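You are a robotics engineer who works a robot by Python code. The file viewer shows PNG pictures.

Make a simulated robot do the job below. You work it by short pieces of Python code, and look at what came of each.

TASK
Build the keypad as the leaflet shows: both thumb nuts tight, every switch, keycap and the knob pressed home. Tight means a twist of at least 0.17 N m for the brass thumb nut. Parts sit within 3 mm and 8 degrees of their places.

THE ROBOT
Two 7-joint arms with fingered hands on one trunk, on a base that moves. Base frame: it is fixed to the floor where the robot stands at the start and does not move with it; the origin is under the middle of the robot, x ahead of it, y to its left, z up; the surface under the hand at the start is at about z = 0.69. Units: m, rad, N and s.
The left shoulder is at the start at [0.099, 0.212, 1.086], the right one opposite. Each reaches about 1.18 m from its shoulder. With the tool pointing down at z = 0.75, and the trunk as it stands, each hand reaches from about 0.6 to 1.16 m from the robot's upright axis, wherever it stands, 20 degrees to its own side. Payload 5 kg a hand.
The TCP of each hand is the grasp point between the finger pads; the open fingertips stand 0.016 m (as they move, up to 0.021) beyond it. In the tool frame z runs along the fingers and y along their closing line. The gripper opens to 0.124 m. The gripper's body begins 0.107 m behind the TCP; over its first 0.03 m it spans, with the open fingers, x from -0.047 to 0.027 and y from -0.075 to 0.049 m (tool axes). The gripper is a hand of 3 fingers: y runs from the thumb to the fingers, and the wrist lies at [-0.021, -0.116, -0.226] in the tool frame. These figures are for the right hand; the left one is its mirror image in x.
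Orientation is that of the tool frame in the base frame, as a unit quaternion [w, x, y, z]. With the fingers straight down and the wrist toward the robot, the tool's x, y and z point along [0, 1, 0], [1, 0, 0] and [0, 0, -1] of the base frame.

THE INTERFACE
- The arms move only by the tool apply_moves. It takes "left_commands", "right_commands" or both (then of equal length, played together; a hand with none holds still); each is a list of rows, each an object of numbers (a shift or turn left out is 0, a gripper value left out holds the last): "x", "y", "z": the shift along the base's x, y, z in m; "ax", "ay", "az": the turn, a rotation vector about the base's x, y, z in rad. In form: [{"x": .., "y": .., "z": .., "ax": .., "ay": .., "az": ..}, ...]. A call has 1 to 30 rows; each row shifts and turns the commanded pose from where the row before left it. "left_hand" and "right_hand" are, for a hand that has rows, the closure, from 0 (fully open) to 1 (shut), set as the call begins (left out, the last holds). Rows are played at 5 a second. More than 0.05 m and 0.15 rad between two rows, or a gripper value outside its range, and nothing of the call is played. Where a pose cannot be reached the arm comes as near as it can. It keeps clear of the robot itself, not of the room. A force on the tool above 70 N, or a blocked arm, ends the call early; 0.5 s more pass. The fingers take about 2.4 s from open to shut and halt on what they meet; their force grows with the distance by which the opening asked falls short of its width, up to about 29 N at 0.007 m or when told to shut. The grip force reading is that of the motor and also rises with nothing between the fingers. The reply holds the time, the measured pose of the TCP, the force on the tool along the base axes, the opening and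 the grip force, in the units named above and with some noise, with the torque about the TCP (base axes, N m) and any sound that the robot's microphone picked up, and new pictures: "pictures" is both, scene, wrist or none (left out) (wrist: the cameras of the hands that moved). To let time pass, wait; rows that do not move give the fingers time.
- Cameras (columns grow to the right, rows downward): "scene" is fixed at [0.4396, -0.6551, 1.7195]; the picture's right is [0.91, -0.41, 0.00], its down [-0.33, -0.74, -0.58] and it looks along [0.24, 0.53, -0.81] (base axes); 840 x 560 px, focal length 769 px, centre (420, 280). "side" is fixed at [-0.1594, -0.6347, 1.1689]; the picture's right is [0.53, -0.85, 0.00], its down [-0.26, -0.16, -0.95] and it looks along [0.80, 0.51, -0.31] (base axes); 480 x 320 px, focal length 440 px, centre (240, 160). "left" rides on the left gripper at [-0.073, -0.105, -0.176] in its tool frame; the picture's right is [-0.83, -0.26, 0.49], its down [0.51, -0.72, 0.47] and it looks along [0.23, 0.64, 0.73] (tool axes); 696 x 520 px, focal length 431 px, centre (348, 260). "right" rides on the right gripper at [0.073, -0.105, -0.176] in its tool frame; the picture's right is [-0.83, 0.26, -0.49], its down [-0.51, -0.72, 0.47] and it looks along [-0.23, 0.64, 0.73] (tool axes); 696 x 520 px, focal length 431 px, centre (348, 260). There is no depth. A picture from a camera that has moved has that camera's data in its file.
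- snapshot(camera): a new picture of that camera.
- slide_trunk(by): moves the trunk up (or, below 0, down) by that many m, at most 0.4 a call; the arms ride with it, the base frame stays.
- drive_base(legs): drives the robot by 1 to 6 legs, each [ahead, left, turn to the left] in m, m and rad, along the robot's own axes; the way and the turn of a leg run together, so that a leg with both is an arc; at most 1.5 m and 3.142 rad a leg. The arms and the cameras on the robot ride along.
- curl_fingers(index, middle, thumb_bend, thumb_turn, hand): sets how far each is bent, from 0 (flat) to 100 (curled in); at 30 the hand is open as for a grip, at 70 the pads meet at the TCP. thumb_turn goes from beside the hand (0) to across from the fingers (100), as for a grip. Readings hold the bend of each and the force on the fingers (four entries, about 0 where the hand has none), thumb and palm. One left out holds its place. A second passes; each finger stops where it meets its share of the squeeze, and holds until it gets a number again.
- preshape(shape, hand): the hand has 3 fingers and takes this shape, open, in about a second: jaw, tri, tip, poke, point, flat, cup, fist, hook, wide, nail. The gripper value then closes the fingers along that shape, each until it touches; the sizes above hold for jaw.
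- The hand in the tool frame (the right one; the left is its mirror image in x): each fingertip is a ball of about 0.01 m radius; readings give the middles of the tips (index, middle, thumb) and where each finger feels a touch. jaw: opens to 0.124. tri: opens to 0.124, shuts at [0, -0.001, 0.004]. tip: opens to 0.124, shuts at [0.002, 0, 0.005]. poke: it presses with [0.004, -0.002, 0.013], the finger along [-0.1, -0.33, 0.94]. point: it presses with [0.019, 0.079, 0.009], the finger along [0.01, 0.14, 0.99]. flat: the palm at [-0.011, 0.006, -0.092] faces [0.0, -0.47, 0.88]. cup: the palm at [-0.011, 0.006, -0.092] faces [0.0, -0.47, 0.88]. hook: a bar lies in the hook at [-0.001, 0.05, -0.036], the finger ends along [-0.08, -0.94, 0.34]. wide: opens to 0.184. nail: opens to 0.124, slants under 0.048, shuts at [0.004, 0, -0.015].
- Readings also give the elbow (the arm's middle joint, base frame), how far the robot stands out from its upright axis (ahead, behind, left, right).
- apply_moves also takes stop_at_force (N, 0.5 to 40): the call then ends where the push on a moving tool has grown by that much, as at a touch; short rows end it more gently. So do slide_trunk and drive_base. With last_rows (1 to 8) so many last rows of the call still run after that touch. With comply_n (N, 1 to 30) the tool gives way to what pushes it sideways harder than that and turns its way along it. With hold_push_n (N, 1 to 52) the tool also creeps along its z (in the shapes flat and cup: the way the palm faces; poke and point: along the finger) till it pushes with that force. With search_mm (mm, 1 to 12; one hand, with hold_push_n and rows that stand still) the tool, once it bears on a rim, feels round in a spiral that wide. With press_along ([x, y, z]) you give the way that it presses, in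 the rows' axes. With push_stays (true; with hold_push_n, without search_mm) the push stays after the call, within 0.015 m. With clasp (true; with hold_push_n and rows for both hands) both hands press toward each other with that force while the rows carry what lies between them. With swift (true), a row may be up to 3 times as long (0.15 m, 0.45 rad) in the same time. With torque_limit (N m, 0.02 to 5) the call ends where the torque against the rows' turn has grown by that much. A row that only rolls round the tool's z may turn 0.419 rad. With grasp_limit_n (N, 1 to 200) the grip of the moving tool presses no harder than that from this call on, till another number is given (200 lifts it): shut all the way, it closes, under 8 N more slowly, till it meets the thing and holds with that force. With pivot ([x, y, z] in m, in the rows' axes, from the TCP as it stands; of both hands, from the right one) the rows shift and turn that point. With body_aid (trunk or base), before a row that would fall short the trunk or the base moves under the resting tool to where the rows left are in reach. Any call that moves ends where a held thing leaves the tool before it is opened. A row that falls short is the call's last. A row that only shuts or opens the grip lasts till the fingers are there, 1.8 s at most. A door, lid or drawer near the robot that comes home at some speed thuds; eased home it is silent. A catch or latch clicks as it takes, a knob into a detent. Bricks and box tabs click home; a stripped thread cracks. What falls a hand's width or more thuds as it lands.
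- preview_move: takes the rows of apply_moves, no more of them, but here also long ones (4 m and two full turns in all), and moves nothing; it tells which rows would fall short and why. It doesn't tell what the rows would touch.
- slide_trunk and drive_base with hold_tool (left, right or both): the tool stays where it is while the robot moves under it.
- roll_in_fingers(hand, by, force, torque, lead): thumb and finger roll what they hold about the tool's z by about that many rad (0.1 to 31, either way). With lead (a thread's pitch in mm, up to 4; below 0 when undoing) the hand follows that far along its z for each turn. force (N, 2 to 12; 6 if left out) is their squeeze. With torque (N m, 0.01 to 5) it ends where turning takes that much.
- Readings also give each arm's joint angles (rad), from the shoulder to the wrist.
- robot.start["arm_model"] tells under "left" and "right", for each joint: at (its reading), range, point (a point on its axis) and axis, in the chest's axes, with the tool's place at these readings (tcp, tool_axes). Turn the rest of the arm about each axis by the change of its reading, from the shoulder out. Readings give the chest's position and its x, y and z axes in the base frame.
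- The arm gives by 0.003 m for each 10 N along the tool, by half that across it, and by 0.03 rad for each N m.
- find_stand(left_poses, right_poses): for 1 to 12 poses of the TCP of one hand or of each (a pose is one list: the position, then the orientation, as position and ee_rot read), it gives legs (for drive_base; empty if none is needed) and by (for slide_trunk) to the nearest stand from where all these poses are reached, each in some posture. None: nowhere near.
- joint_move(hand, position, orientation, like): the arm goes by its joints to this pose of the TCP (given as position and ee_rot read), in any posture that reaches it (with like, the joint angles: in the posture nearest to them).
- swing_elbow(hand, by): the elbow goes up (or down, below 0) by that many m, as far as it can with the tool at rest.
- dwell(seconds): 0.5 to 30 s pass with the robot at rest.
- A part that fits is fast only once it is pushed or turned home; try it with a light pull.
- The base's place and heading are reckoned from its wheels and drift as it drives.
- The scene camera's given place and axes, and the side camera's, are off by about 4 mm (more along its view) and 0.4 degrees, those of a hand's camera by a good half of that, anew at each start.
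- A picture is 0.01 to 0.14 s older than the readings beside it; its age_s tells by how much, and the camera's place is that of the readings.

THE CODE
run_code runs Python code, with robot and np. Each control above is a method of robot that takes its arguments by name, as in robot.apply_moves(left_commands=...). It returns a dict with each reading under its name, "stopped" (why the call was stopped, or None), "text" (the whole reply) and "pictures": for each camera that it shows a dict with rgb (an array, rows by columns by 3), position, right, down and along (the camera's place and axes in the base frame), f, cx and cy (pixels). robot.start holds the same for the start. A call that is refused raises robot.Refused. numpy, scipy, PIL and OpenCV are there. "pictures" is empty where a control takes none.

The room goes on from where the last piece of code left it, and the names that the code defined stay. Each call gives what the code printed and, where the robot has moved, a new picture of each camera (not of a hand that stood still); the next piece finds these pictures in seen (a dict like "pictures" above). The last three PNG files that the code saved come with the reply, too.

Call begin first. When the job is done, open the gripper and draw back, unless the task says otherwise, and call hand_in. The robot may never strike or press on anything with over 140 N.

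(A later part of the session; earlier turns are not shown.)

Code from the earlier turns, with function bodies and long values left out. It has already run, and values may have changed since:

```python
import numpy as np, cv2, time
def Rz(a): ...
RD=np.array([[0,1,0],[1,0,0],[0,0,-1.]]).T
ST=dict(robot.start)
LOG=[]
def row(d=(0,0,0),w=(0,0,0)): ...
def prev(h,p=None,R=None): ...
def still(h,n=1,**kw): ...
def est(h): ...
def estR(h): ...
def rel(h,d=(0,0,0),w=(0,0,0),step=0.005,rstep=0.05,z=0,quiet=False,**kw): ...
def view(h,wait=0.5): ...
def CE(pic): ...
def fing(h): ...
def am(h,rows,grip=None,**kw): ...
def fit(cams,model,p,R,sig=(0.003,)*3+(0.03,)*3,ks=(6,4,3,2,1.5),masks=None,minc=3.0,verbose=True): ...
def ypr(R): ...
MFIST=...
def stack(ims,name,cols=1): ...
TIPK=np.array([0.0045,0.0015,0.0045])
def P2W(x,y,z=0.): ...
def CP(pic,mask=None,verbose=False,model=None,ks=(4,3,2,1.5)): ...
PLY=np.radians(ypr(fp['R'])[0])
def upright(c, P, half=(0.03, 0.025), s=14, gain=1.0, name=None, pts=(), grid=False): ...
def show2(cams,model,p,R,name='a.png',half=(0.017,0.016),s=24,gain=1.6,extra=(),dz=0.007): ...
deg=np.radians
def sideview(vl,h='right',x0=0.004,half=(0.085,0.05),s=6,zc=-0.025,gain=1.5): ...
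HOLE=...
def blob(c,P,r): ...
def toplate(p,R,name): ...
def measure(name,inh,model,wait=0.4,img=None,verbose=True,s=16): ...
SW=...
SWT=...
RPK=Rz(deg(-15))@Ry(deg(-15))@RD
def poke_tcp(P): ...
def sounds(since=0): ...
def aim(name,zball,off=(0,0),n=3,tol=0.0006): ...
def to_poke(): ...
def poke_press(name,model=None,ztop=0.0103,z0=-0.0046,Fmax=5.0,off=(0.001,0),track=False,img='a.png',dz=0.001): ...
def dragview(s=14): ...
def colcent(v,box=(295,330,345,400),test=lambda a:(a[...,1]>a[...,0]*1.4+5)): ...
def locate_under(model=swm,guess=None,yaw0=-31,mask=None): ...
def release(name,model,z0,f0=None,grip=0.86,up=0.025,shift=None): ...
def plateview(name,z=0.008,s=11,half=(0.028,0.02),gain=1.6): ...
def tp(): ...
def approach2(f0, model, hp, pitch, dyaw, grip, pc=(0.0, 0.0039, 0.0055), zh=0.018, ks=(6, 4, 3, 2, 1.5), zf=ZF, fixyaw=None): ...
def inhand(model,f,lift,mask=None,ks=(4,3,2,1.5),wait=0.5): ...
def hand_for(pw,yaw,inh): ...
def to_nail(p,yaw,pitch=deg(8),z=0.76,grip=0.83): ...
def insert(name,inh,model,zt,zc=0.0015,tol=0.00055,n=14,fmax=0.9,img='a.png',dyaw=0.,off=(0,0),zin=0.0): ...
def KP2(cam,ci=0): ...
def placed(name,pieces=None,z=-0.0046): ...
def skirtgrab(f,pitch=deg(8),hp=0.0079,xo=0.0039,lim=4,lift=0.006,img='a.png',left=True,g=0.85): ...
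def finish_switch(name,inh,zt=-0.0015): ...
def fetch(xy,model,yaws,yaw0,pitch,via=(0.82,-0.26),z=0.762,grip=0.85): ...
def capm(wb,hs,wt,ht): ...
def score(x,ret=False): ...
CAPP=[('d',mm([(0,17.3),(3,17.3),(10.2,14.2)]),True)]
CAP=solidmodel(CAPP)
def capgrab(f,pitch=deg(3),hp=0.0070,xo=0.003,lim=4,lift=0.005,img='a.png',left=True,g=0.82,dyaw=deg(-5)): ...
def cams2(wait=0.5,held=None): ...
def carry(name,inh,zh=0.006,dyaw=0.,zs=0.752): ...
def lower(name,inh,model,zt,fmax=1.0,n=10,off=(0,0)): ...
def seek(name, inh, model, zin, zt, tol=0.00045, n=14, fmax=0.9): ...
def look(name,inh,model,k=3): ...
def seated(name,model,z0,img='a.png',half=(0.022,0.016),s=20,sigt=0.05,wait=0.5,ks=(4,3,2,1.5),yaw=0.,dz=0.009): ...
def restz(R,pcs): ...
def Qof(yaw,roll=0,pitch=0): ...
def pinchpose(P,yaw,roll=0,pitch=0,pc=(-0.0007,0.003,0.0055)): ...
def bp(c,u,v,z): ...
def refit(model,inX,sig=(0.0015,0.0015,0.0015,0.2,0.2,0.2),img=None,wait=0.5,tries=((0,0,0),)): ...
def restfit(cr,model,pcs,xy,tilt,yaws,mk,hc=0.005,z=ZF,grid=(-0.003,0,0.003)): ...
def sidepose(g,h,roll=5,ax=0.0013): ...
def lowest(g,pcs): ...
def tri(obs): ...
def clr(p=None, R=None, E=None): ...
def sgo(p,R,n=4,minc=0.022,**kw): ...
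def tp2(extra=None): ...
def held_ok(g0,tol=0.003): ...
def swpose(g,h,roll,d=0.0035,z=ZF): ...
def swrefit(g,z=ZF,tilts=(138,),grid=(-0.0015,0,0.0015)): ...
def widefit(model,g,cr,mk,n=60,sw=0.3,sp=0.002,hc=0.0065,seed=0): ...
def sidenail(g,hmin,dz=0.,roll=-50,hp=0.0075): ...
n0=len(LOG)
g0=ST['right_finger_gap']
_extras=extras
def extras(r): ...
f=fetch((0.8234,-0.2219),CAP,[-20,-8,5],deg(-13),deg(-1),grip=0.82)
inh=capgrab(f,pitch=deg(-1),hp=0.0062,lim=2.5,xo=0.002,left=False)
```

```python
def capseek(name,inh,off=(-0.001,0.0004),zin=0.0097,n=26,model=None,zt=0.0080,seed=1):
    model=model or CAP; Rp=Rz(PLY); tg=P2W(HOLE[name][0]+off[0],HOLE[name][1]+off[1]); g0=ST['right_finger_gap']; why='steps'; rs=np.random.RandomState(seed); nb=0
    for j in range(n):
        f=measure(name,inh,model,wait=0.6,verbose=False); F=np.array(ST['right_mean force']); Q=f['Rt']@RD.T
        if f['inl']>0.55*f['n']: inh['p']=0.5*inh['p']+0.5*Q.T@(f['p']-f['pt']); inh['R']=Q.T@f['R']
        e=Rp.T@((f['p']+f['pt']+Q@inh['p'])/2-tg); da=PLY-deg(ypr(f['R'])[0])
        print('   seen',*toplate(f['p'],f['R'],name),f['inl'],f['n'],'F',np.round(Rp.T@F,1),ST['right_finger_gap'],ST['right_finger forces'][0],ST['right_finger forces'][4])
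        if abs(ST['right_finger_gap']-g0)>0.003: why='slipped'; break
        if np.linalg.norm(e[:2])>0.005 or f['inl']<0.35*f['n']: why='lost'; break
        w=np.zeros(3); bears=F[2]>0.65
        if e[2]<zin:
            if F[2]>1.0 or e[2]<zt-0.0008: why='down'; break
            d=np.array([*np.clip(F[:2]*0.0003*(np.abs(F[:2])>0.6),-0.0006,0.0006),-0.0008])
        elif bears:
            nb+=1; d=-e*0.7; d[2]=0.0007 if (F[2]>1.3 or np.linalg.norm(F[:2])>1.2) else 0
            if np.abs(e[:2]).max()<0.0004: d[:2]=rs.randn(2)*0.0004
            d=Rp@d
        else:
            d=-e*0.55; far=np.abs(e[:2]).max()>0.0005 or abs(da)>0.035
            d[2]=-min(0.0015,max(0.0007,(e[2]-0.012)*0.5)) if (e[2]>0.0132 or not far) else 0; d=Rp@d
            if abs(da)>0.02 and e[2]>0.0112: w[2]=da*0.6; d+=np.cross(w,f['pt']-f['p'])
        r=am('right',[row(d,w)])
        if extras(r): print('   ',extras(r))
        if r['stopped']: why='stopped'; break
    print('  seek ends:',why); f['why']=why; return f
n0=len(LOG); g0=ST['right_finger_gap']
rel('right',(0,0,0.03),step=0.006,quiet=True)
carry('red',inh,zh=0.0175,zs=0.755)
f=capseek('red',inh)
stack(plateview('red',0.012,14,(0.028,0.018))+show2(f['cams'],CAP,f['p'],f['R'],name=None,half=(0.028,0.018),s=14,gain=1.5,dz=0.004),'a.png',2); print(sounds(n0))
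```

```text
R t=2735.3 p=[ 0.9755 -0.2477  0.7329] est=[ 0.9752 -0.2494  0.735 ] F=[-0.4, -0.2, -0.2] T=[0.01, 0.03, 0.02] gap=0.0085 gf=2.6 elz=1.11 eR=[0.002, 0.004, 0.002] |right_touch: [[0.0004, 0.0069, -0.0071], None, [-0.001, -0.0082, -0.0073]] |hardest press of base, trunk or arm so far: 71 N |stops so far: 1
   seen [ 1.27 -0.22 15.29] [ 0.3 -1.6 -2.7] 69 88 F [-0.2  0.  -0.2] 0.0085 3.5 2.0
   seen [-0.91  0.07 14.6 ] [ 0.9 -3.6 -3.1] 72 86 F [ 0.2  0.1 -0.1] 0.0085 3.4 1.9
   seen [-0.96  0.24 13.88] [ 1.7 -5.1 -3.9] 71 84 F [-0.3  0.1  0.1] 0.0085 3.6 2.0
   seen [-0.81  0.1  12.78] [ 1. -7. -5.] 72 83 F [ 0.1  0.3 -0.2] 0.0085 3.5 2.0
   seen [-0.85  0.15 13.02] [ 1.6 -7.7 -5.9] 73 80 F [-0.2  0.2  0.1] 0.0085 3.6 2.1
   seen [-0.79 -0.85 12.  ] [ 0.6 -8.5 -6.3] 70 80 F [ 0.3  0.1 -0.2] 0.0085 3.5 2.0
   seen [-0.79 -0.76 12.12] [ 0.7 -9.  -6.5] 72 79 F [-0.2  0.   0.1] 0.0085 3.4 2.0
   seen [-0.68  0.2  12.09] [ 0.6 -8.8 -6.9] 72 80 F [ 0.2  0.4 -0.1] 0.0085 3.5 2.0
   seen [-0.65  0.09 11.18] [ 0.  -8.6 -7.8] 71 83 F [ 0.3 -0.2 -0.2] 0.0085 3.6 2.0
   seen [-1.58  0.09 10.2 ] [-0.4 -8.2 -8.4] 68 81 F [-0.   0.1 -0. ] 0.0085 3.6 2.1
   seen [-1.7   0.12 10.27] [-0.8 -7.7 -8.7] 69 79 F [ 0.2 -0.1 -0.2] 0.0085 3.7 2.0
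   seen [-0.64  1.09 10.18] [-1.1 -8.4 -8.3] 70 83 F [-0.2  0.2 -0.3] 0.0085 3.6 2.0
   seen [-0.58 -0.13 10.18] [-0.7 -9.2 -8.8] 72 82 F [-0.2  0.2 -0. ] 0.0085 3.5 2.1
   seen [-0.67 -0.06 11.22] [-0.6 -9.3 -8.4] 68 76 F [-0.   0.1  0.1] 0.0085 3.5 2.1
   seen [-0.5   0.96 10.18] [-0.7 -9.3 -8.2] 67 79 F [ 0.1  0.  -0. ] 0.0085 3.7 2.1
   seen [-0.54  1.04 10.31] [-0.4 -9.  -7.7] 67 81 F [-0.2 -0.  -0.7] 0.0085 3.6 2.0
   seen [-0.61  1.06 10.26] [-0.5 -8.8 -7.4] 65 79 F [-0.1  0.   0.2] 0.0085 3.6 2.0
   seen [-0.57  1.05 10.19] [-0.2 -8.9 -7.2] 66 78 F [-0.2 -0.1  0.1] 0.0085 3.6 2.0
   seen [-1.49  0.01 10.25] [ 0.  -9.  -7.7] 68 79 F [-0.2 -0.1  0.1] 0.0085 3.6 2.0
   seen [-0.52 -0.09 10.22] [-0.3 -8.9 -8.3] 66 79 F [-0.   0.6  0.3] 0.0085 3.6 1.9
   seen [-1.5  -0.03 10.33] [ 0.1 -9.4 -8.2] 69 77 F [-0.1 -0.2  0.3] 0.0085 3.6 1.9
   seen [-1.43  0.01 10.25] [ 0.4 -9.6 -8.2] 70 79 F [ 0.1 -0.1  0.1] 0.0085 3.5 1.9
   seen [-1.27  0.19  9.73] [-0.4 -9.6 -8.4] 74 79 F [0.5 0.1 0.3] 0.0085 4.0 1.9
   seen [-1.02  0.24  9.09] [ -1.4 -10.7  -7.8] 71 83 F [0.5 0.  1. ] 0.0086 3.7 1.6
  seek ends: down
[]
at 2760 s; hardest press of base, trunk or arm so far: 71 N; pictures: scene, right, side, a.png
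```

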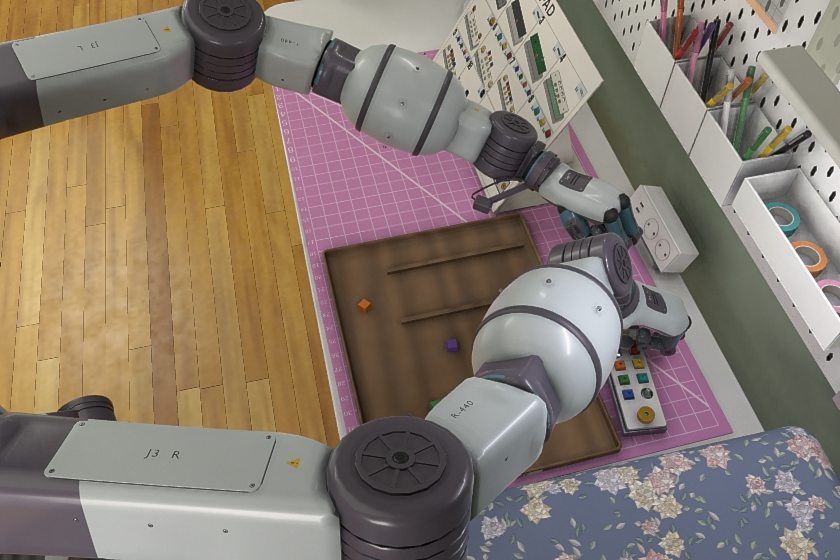

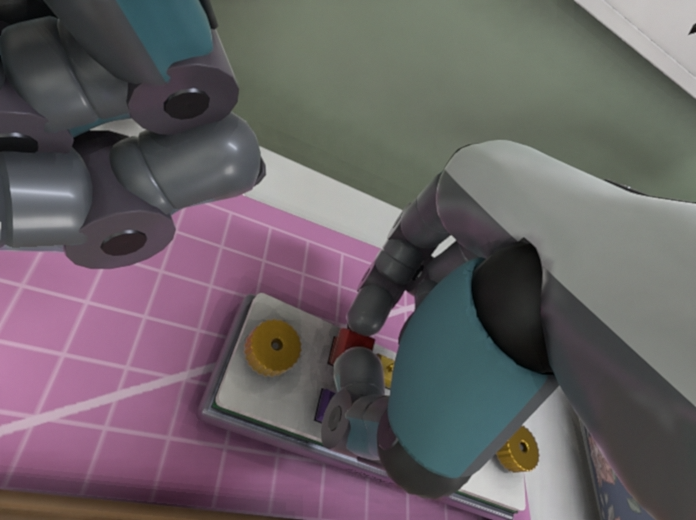

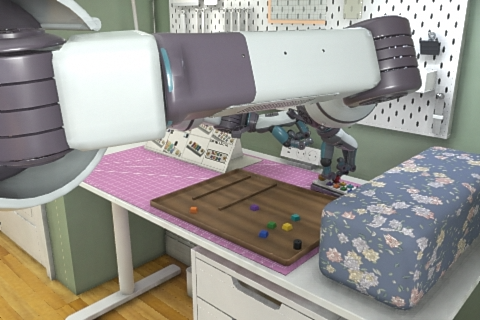

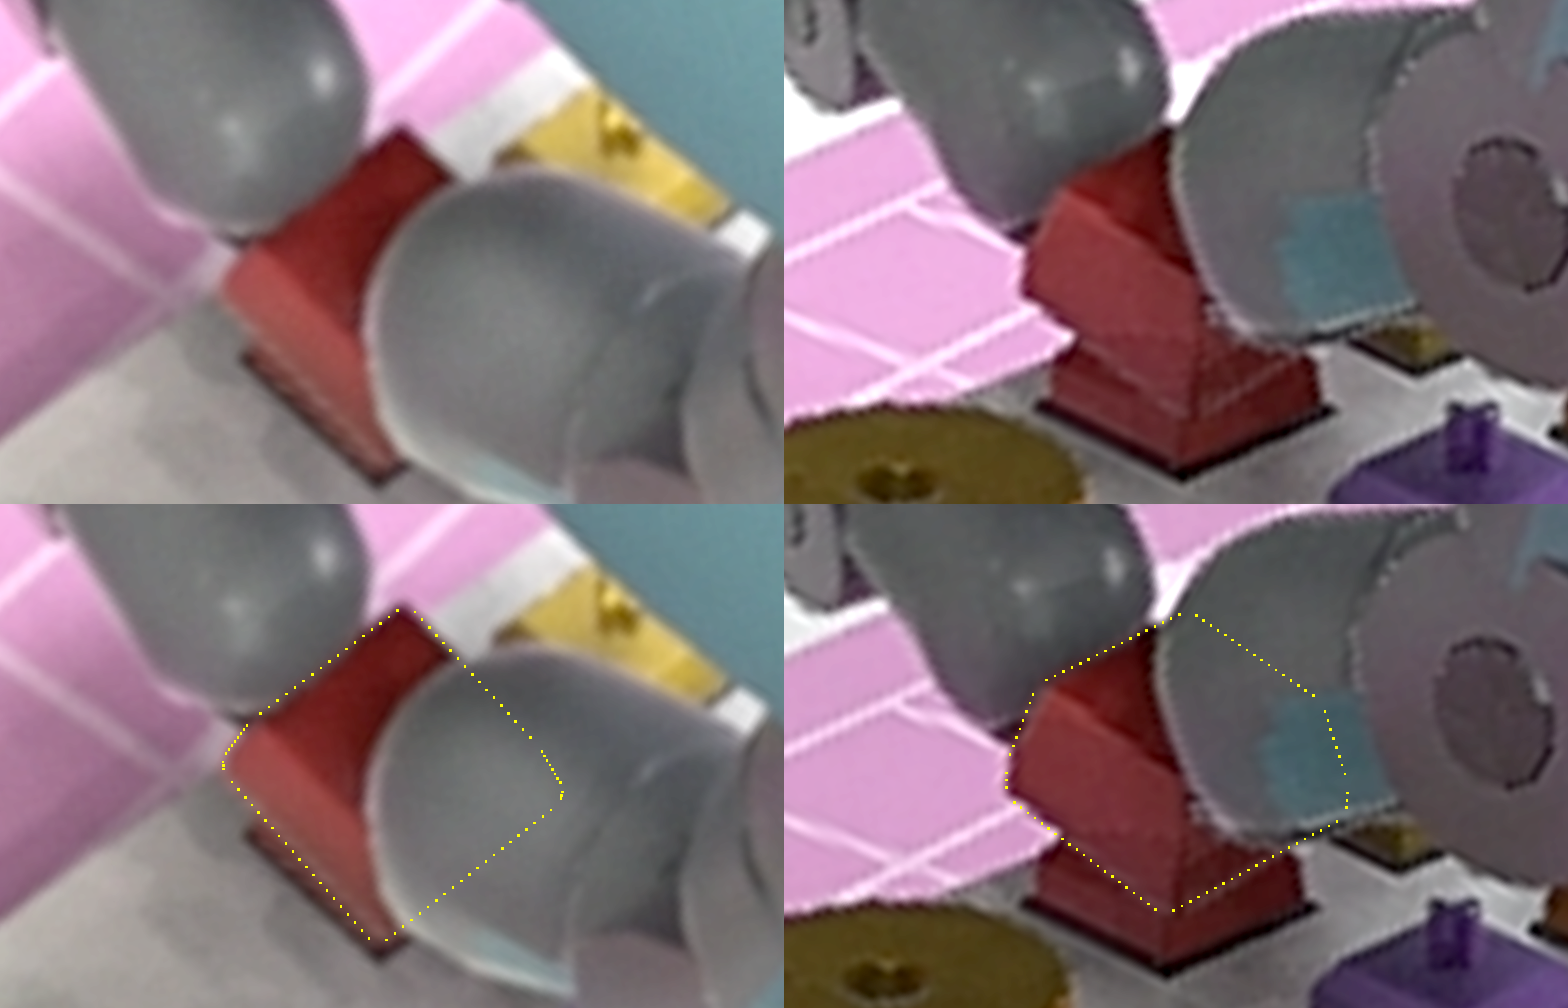

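```python
g=release('red',CAP,0.0069,None,grip=0.83)
def txt(r): return r['text'] if isinstance(r,dict) else str(r)
def fld(t,k):
    for l in t.split('\n'):
        if l.startswith(k+':'): return l[len(k)+1:].strip()
idx=[i for i,r in enumerate(LOG) if 'heard: ' in txt(r)]
print([(i,fld(txt(LOG[i]),'time_s'),fld(txt(LOG[i]),'heard')) for i in idx])
for i in [i for i in idx if 'pop' in fld(txt(LOG[i]),'heard')]:
    print('---')
    for j in range(i-12,i+2):
        t=txt(LOG[j])
        if fld(t,'right_mean force') or j==i: print(j,fld(t,'time_s'),fld(t,'right_position'),'F',fld(t,'right_mean force') or fld(t,'right_wrist_force'),'tip',fld(t,'right_fingertips')[:27],'touch',fld(t,'right_touch'),fld(t,'right_bend'),fld(t,'heard') or '')
print(RPK,ypr(RPK@RD.T),TIPK)
```

```text
open 0.0226 [0.28, -0.05, 0.54] [0.1, 0.1, 0.0, 0.1, 0.0, 0.0] []
  red sits at [-0.62  0.6   7.19] [0.7 1.6 1. ] inl 152 162 plate [154, 503] [-0.2  0.5]
[(1589, '1632.4', 'snap'), (1604, '1649.7', 'pop'), (1615, '1658.5', 'snap'), (1706, '1753.7', 'snap'), (1851, '1897.9', 'snap'), (1957, '1979.1', 'snap'), (2033, '2052.2', 'snap'), (2104, '2120.6', 'snap'), (2173, '2187.8', 'snap'), (2287, '2307.6', 'pop'), (2588, '2702.2', 'snap')]
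---
1593 1636.5 [0.9729, -0.2518, 0.7423] F [0.14, 0.04, -0.24] tip [[0.0047, 0.0019, 0.0035],  touch None [71.0, 93.0, 100.0, 100.0] 
1594 1637.4 [0.9737, -0.2519, 0.7418] F [-0.15, -0.01, 0.03] tip [[0.0047, 0.0019, 0.0035],  touch None [71.0, 93.0, 100.0, 100.0] 
1595 1638.5 [0.9723, -0.2531, 0.7414] F [-0.01, -0.17, 0.64] tip [[0.0058, 0.002, 0.0039], [ touch [[0.006, 0.0, 0.0131], -, -] [70.0, 93.0, 100.0, 100.0] 
1596 1639.6 [0.9737, -0.2523, 0.7393] F [0.17, -0.36, 2.48] tip [[0.0038, 0.0017, 0.0047],  touch [[0.0057, -0.0003, 0.0104], -, -] [71.0, 93.0, 100.0, 100.0] 
1597 1640.9 [0.9722, -0.252, 0.7398] F [-0.09, -0.4, 3.47] tip [[0.0037, 0.002, 0.0039], [ touch [[0.005, -0.0008, 0.011], -, -] [71.0, 93.0, 100.0, 100.0] 
1598 1641.9 [0.9726, -0.252, 0.7383] F [-0.07, -0.45, 5.47] tip [[0.0051, -0.0006, 0.0038], touch [[0.0039, -0.0014, 0.0112], -, -] [71.0, 93.0, 100.0, 100.0] 
1599 1642.8 [0.9725, -0.252, 0.7382] F [0.06, -0.29, 5.13] tip [[0.0051, -0.0006, 0.0038], touch [[0.0041, -0.0007, 0.0109], -, -] [71.0, 93.0, 100.0, 100.0] 
1600 1643.7 [0.9728, -0.2517, 0.7382] F [-0.8, -0.14, 6.43] tip [[0.0044, 0.0009, 0.0039],  touch [[0.0038, 0.0003, 0.0107], -, -] [71.0, 93.0, 100.0, 100.0] 
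1601 1644.7 [0.9723, -0.2507, 0.7399] F [-0.41, -0.19, 7.31] tip [[0.0036, 0.0017, 0.0032],  touch [[0.0042, 0.001, 0.0108], -, -] [71.0, 93.0, 100.0, 100.0] 
1602 1646.0 [0.9718, -0.2515, 0.7403] F [1.34, -0.68, 8.26] tip [[0.0044, -0.0022, 0.0035], touch [[0.0049, -0.0014, 0.0112], -, -] [72.0, 93.0, 100.0, 100.0] 
1603 1647.3 [0.9746, -0.2534, 0.739] F [6.66, -3.76, 10.37] tip [[0.0056, -0.0043, 0.0014], touch [[0.0044, -0.0041, 0.0109], -, -] [73.0, 93.0, 100.0, 100.0] 
1604 1649.7 [0.9729, -0.2514, 0.7529] F [-0.2, -0.2, -0.6] tip [[0.0054, 0.001, 0.004], [- touch None [71.0, 93.0, 100.0, 100.0] pop
1605 1650.2 [0.9729, -0.2514, 0.7529] F [0.06, 0.16, -0.26] tip [[0.0054, 0.0017, 0.0038],  touch None [71.0, 93.0, 100.0, 100.0] 
---
2276 2297.9 [0.9727, -0.2515, 0.7539] F [0.17, 0.4, 0.24] tip [[0.0043, 0.0012, 0.0036],  touch None [71.0, 93.0, 100.0, 100.0] 
2278 2299.2 [0.9699, -0.2503, 0.7522] F [0.27, 0.06, -0.17] tip [[0.0043, 0.0012, 0.0036],  touch None [71.0, 93.0, 100.0, 100.0] 
2280 2300.1 [0.9699, -0.2502, 0.7523] F [-0.49, -0.16, 0.19] tip [[0.0043, 0.0012, 0.0036],  touch None [71.0, 93.0, 100.0, 100.0] 
2282 2301.5 [0.9712, -0.2494, 0.7507] F [-0.14, -0.2, -0.2] tip [[0.0043, 0.0012, 0.0036],  touch None [71.0, 93.0, 100.0, 100.0] 
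2283 2302.4 [0.9719, -0.2486, 0.7487] F [0.26, -0.14, -0.09] tip [[0.0043, 0.0012, 0.0036],  touch None [71.0, 93.0, 100.0, 100.0] 
2284 2303.3 [0.9715, -0.2494, 0.7486] F [-0.01, -0.09, 0.01] tip [[0.0043, 0.0012, 0.0036],  touch None [71.0, 93.0, 100.0, 100.0] 
2285 2304.6 [0.9702, -0.2495, 0.7492] F [0.43, -0.08, 1.78] tip [[0.0055, 0.0002, 0.0038],  touch [[0.0083, 0.0045, 0.0155], -, -] [71.0, 93.0, 100.0, 100.0] 
2286 2305.9 [0.9703, -0.249, 0.7491] F [0.82, -0.16, 4.63] tip [[0.0047, -0.0006, 0.0037], touch [[0.0086, 0.0019, 0.0153], -, -] [72.0, 93.0, 100.0, 100.0] 
2287 2307.6 [0.9706, -0.2493, 0.7453] F [0.11, -0.11, 1.58] tip [[0.0052, 0.0005, 0.0049],  touch [[0.0077, 0.0047, 0.0152], -, -] [71.0, 93.0, 100.0, 100.0] pop
[[ 0.2588  0.933   0.25  ]
 [ 0.9659 -0.25   -0.067 ]
 [ 0.      0.2588 -0.9659]] [-15. -15.   0.] [0.0045 0.0015 0.0045]
at 2764 s; hardest press of base, trunk or arm so far: 71 N; pictures: scene, right, side, a.png
```

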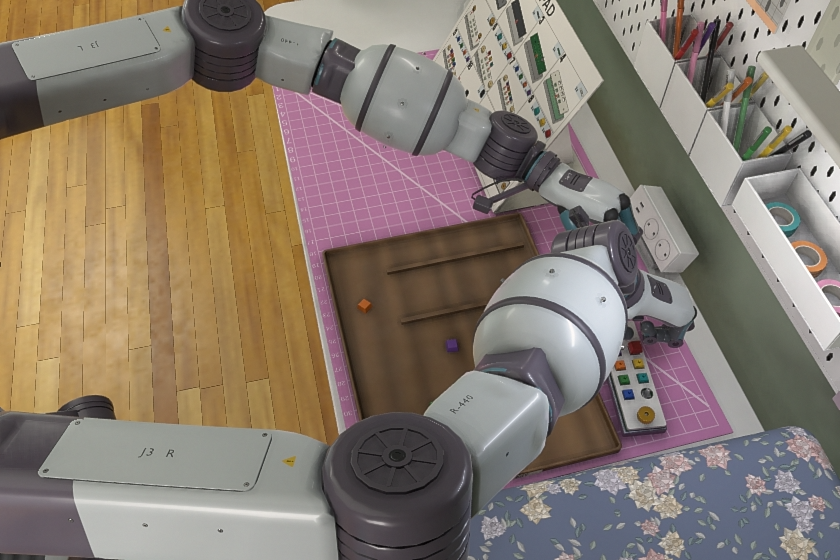

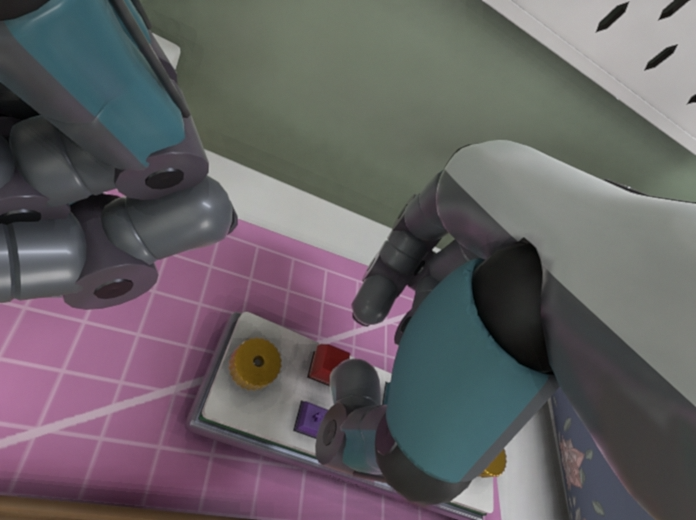

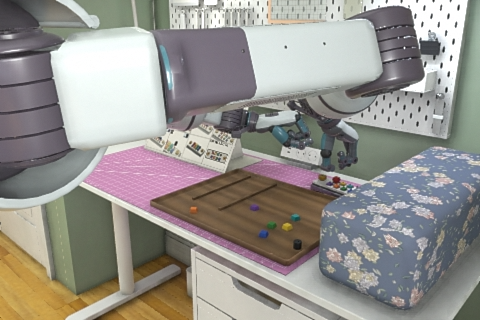

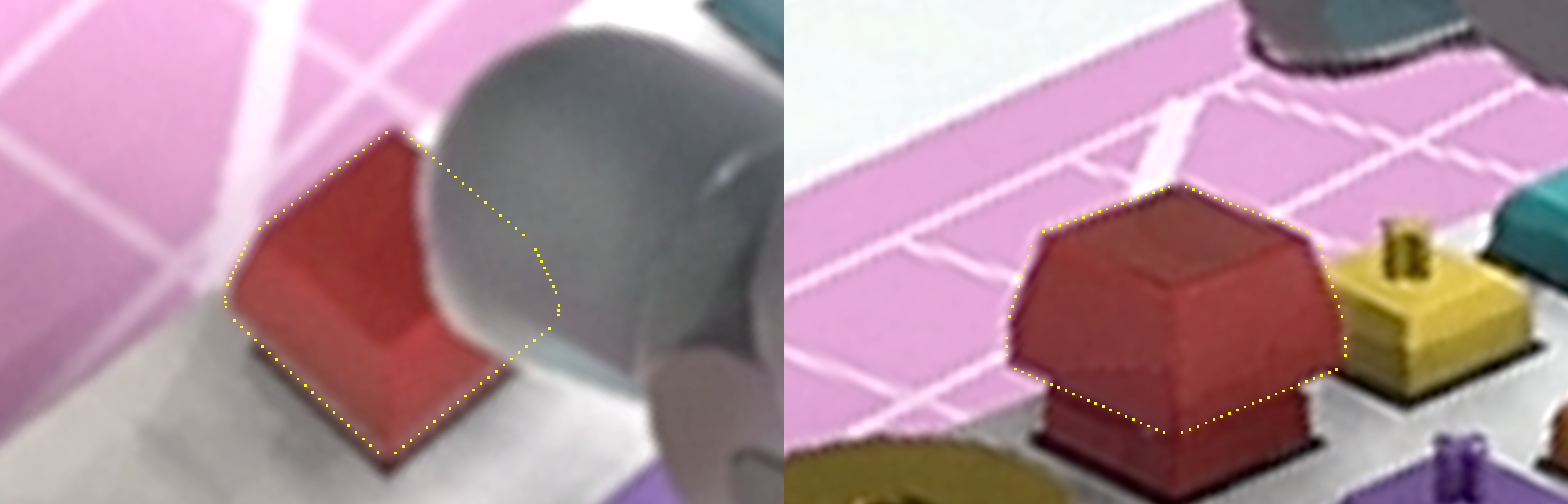

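```python
placed('red',CAPP,0.0068)
to_poke()
def pokepose(name,zball,off=(0,0),yaw=-20,pitch=29):
    R=Qof(yaw,0,pitch)@RD; return P2W(HOLE[name][0]+off[0],HOLE[name][1]+off[1],zball)-R@TIPK,R
ZT=0.0171
p,R=pokepose('red',ZT+0.028); prev('right',p,R); r=sgo(p,R,2,stop_at_force=2.5,step=0.008,rstep=0.05)
p,R=pokepose('red',ZT+0.0145); r=sgo(p,R,1,stop_at_force=1.5,step=0.004)
aim('red',ZT+0.0115,off=(0,0.0002))
vl=view('left',0); vr=view('right',0); fing('right')
stack([sideview(vl,half=(0.075,0.05),s=6,zc=-0.015),upright(CE(vl),P2W(*HOLE['red'],0.02),(0.03,0.02),15,1.5)['im'],upright(CE(vr),P2W(*HOLE['red'],0.02),(0.03,0.02),15,1.5)['im']],'a.png',2)
```

```text
every row is in reach
right fingertips at the last pose, as now bent (base frame): [[0.975, -0.248, 0.763], [0.937, -0.252, 0.814], [0.948, -0.232, 0.807]]
  stage 1 gap to cover 0.110 table 0.183 bin 0.198 elbow [0.4965, -0.4746, 1.1179] 
  stage 2 gap to cover 0.078 table 0.137 bin 0.251 elbow [0.4911, -0.4866, 1.1013] 
  stage 1 gap to cover 0.070 table 0.124 bin 0.255 elbow [0.4952, -0.4833, 1.0944] 
  ball [ 1.53 -1.25 29.5 ] [235, 441]
  ball [ 0.62 -0.21 29.65] [232, 432]
  ball [ 0.81  0.8  28.5 ] [220, 424]
  tips [[0.0045, 0.0013, 0.0037], [-0.0123, -0.0041, -0.0571], [0.0091, -0.0043, -0.0497]] forces [0.0, 0.1, 0.1, 0.0, 0.0, 0.1] gap 0.0001 gf 0.0
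at 2775 s; hardest press of base, trunk or arm so far: 71 N; pictures: scene, right, side, a.png
```

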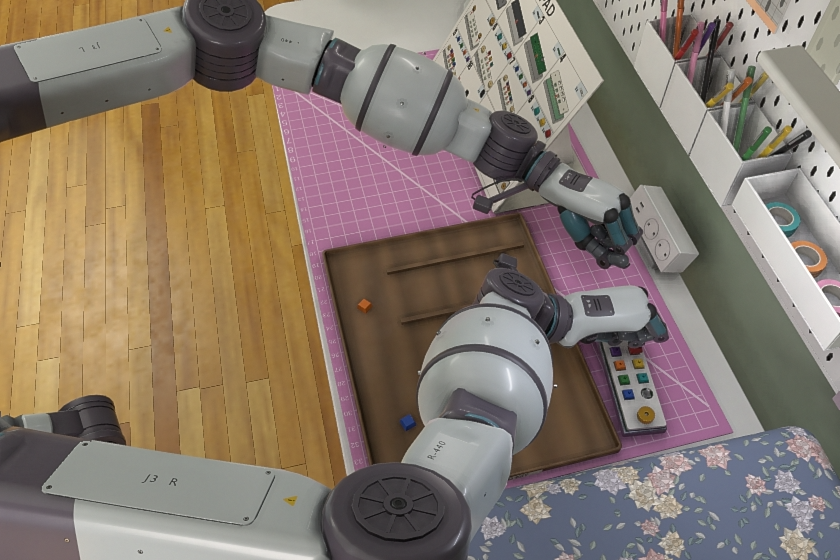

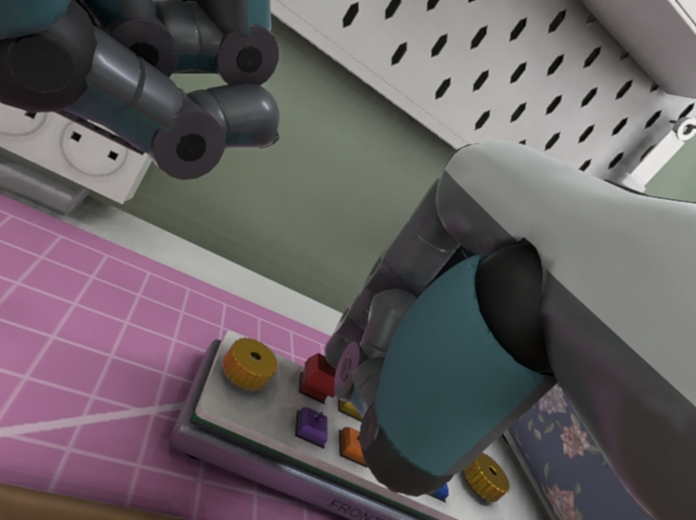

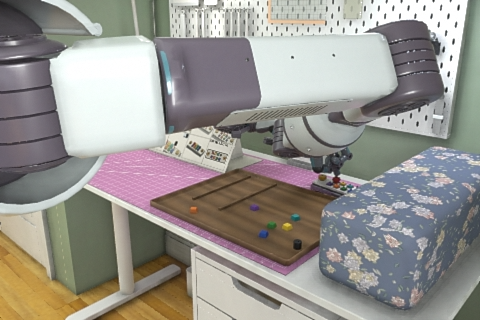

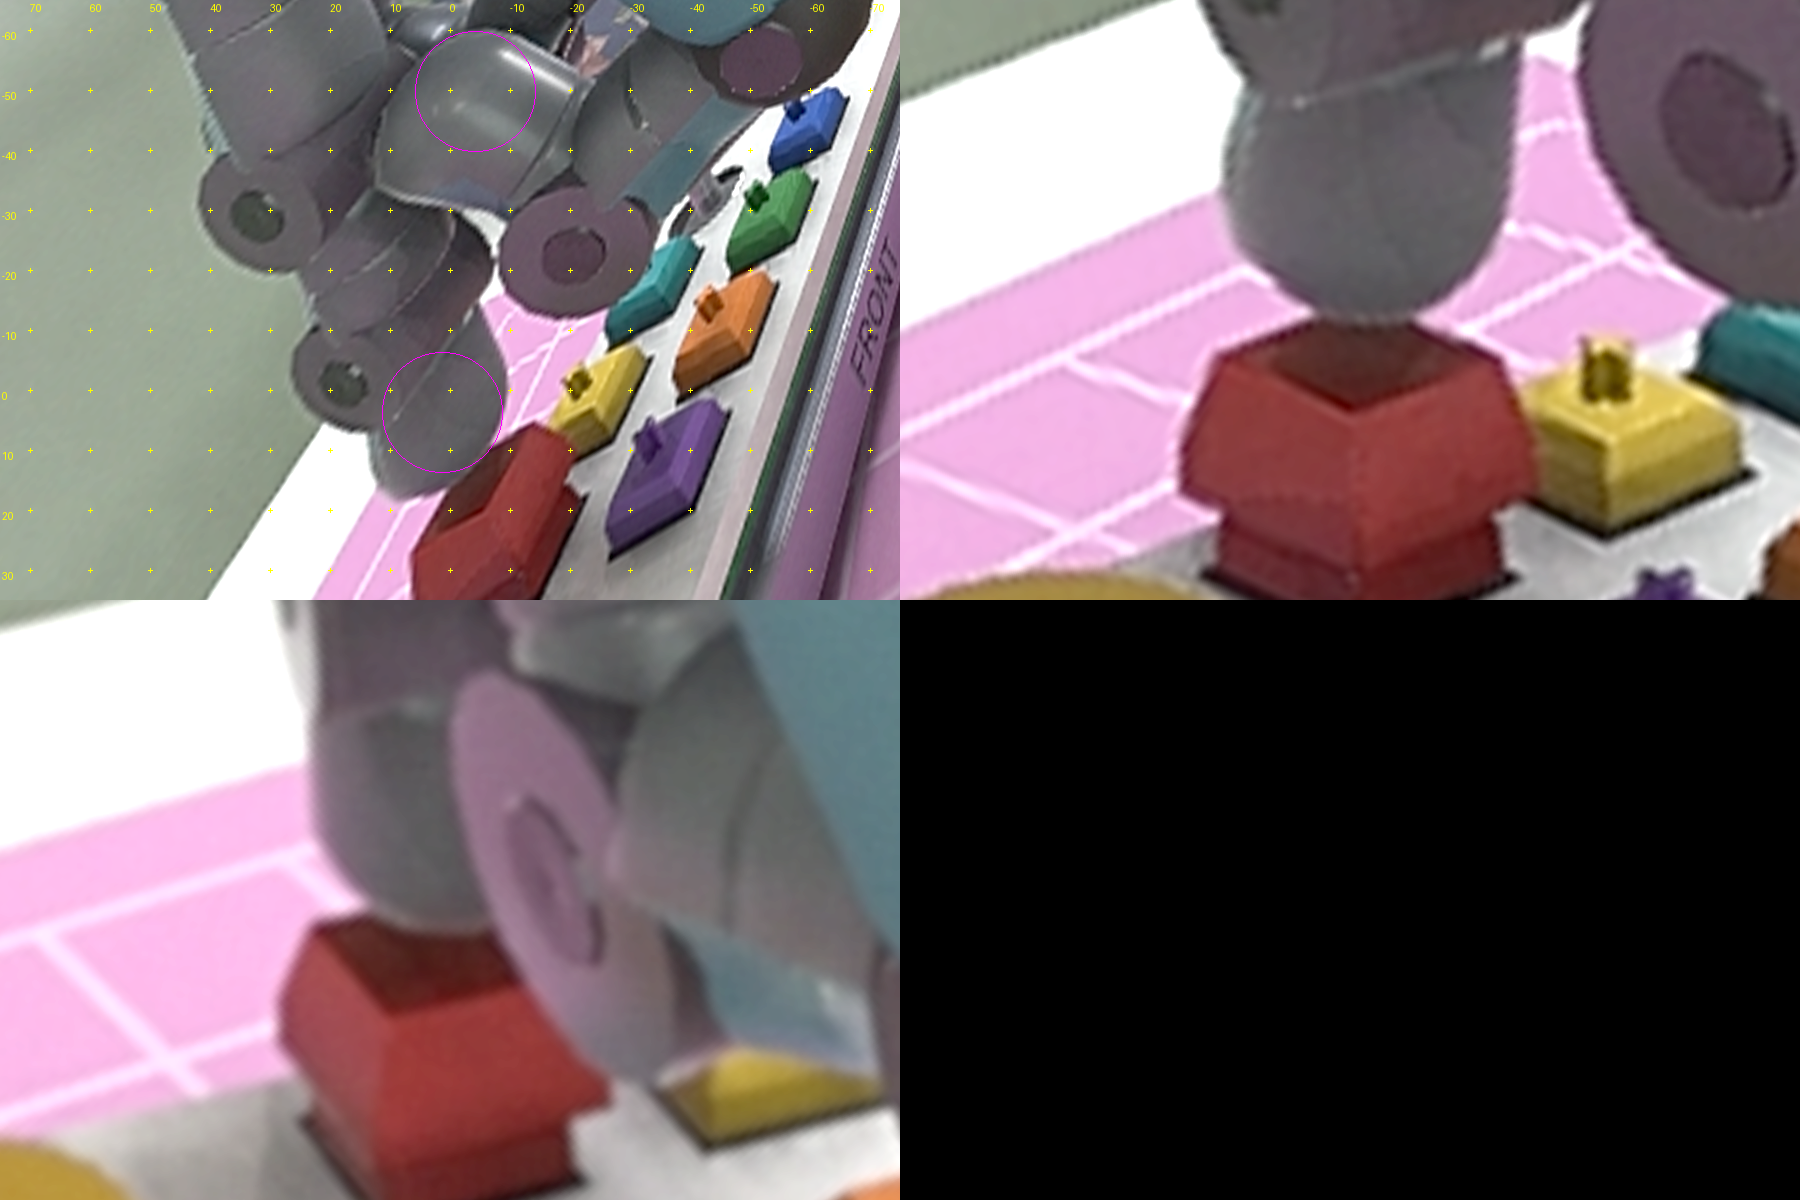

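```python
def touchrel():
    t=fld(txt(LOG[-1]),'right_touch')
    if not t or t.startswith('[-,'): return None
    v=np.array(eval(t.replace('-,','None,').replace('-]','None]'))[0]); return np.round(Rz(PLY).T@estR('right')@(v-np.array(ST['right_fingertips'][0]))*1000,1)
def softpress(name,Fmax=6.0,n=22,dz=0.0006,latmax=1.8,zmax=0.011,look=True,z0=0.0069,F0=None):
    Rp=Rz(PLY)
    if F0 is None: still('right',4); F0=np.array(ST['right_mean force'])
    F=np.array(ST['right_mean force'])-F0; zs=est('right')[2]; snd=None; ims=[]
    for i in range(n):
        lat=np.clip(F[:2]*0.00035*(np.abs(F[:2])>0.55),-0.0007,0.0007); big=np.linalg.norm(F[:2])>1.1
        r=am('right',[row((*lat,0 if big else -(0.0009 if F[2]<0.4 else dz))),row(),row(),row()])
        F=np.array(ST.get('right_mean force',ST['right_wrist_force']))-F0; e=extras(r); s=''
        if look and F[2]>1.0:
            vl=view('left',0); c0=CE(vl); b=est('right')+estR('right')@TIPK; hm=MFIST|blob(c0,b,0.0105)|blob(c0,b+[0,0,0.012],0.014)
            c=CP(vl,mask=hm|blob(c0,P2W(*HOLE[name],0.012),0.013)); f=fit([c],CAP,P2W(*HOLE[name],z0),Rp,sig=(0.0003,0.0003,0.001,0.04,0.04,0.03),masks=[hm],ks=(3,2,1.5),verbose=False)
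            s='cap %s %s %d/%d'%(*toplate(f['p'],f['R'],name),f['inl'],f['n']); ims.append(upright(c,P2W(*HOLE[name],0.013),(0.02,0.016),15,1.5)['im'])
        print('  %.1f'%((est('right')[2]-zs)*1000),'F',np.round(Rp.T@F,1),'touch',touchrel(),s,e or '')
        if e: snd=e; break
        if F[2]>Fmax or r['stopped'] or np.linalg.norm(F[:2])>latmax or zs-est('right')[2]>zmax: break
    return F,snd,ims,F0
n0=len(LOG)
F,snd,ims,F0=softpress('red',Fmax=5.0)
if ims: stack(ims,'a.png',3)
print(sounds(n0))
```

```text
-1.1 F [0.4 0.3 0.5] touch None  
  -1.6 F [0.1 0.3 0.5] touch None  
  -2.0 F [ 0.1  0.4 -0.1] touch None  
  -2.8 F [0.3 0.2 0. ] touch None  
  -3.7 F [-0.3  0.1  0.6] touch None  
  -4.3 F [0.3 0.1 0.9] touch [ -0.4  -0.6 -10.6]  
  -4.9 F [0.5 0.1 2.1] touch [ 0.4  0.5 -9.4] cap [-0.03 -0.09  6.84] [0.1 1.5 0.6] 65/72 
  -5.3 F [-0.9  0.4  2.2] touch [-0.4  0.2 -9.5] cap [-0.   -0.06  6.89] [-0.   1.5  0.9] 66/70 
  -5.7 F [-0.7  0.3  3.2] touch [ 2.7  1.9 -9.5] cap [-0.01 -0.06  6.85] [0.1 1.5 0.8] 65/69 
  -5.8 F [1.6 0.1 4.1] touch [ 7.   3.7 -9.8] cap [-0.17 -0.21  6.67] [-0.2 -0.1  0.7] 66/70 
  (resync right [ 0.6 -1.4  4.8] [ 0.002 -0.006  0.001] )
  -1.0 F [ 1.5 -1.2  9.2] touch [ 6.5 -1.4 -9.2] cap [0.09 0.08 6.56] [ 0.1  1.1 -1.6] 69/90 [('heard', 'snap, pop')]
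[('time_s: 2787.4', 'heard: snap, pop')]
at 2787 s; hardest press of base, trunk or arm so far: 71 N; pictures: scene, side, a.png
```

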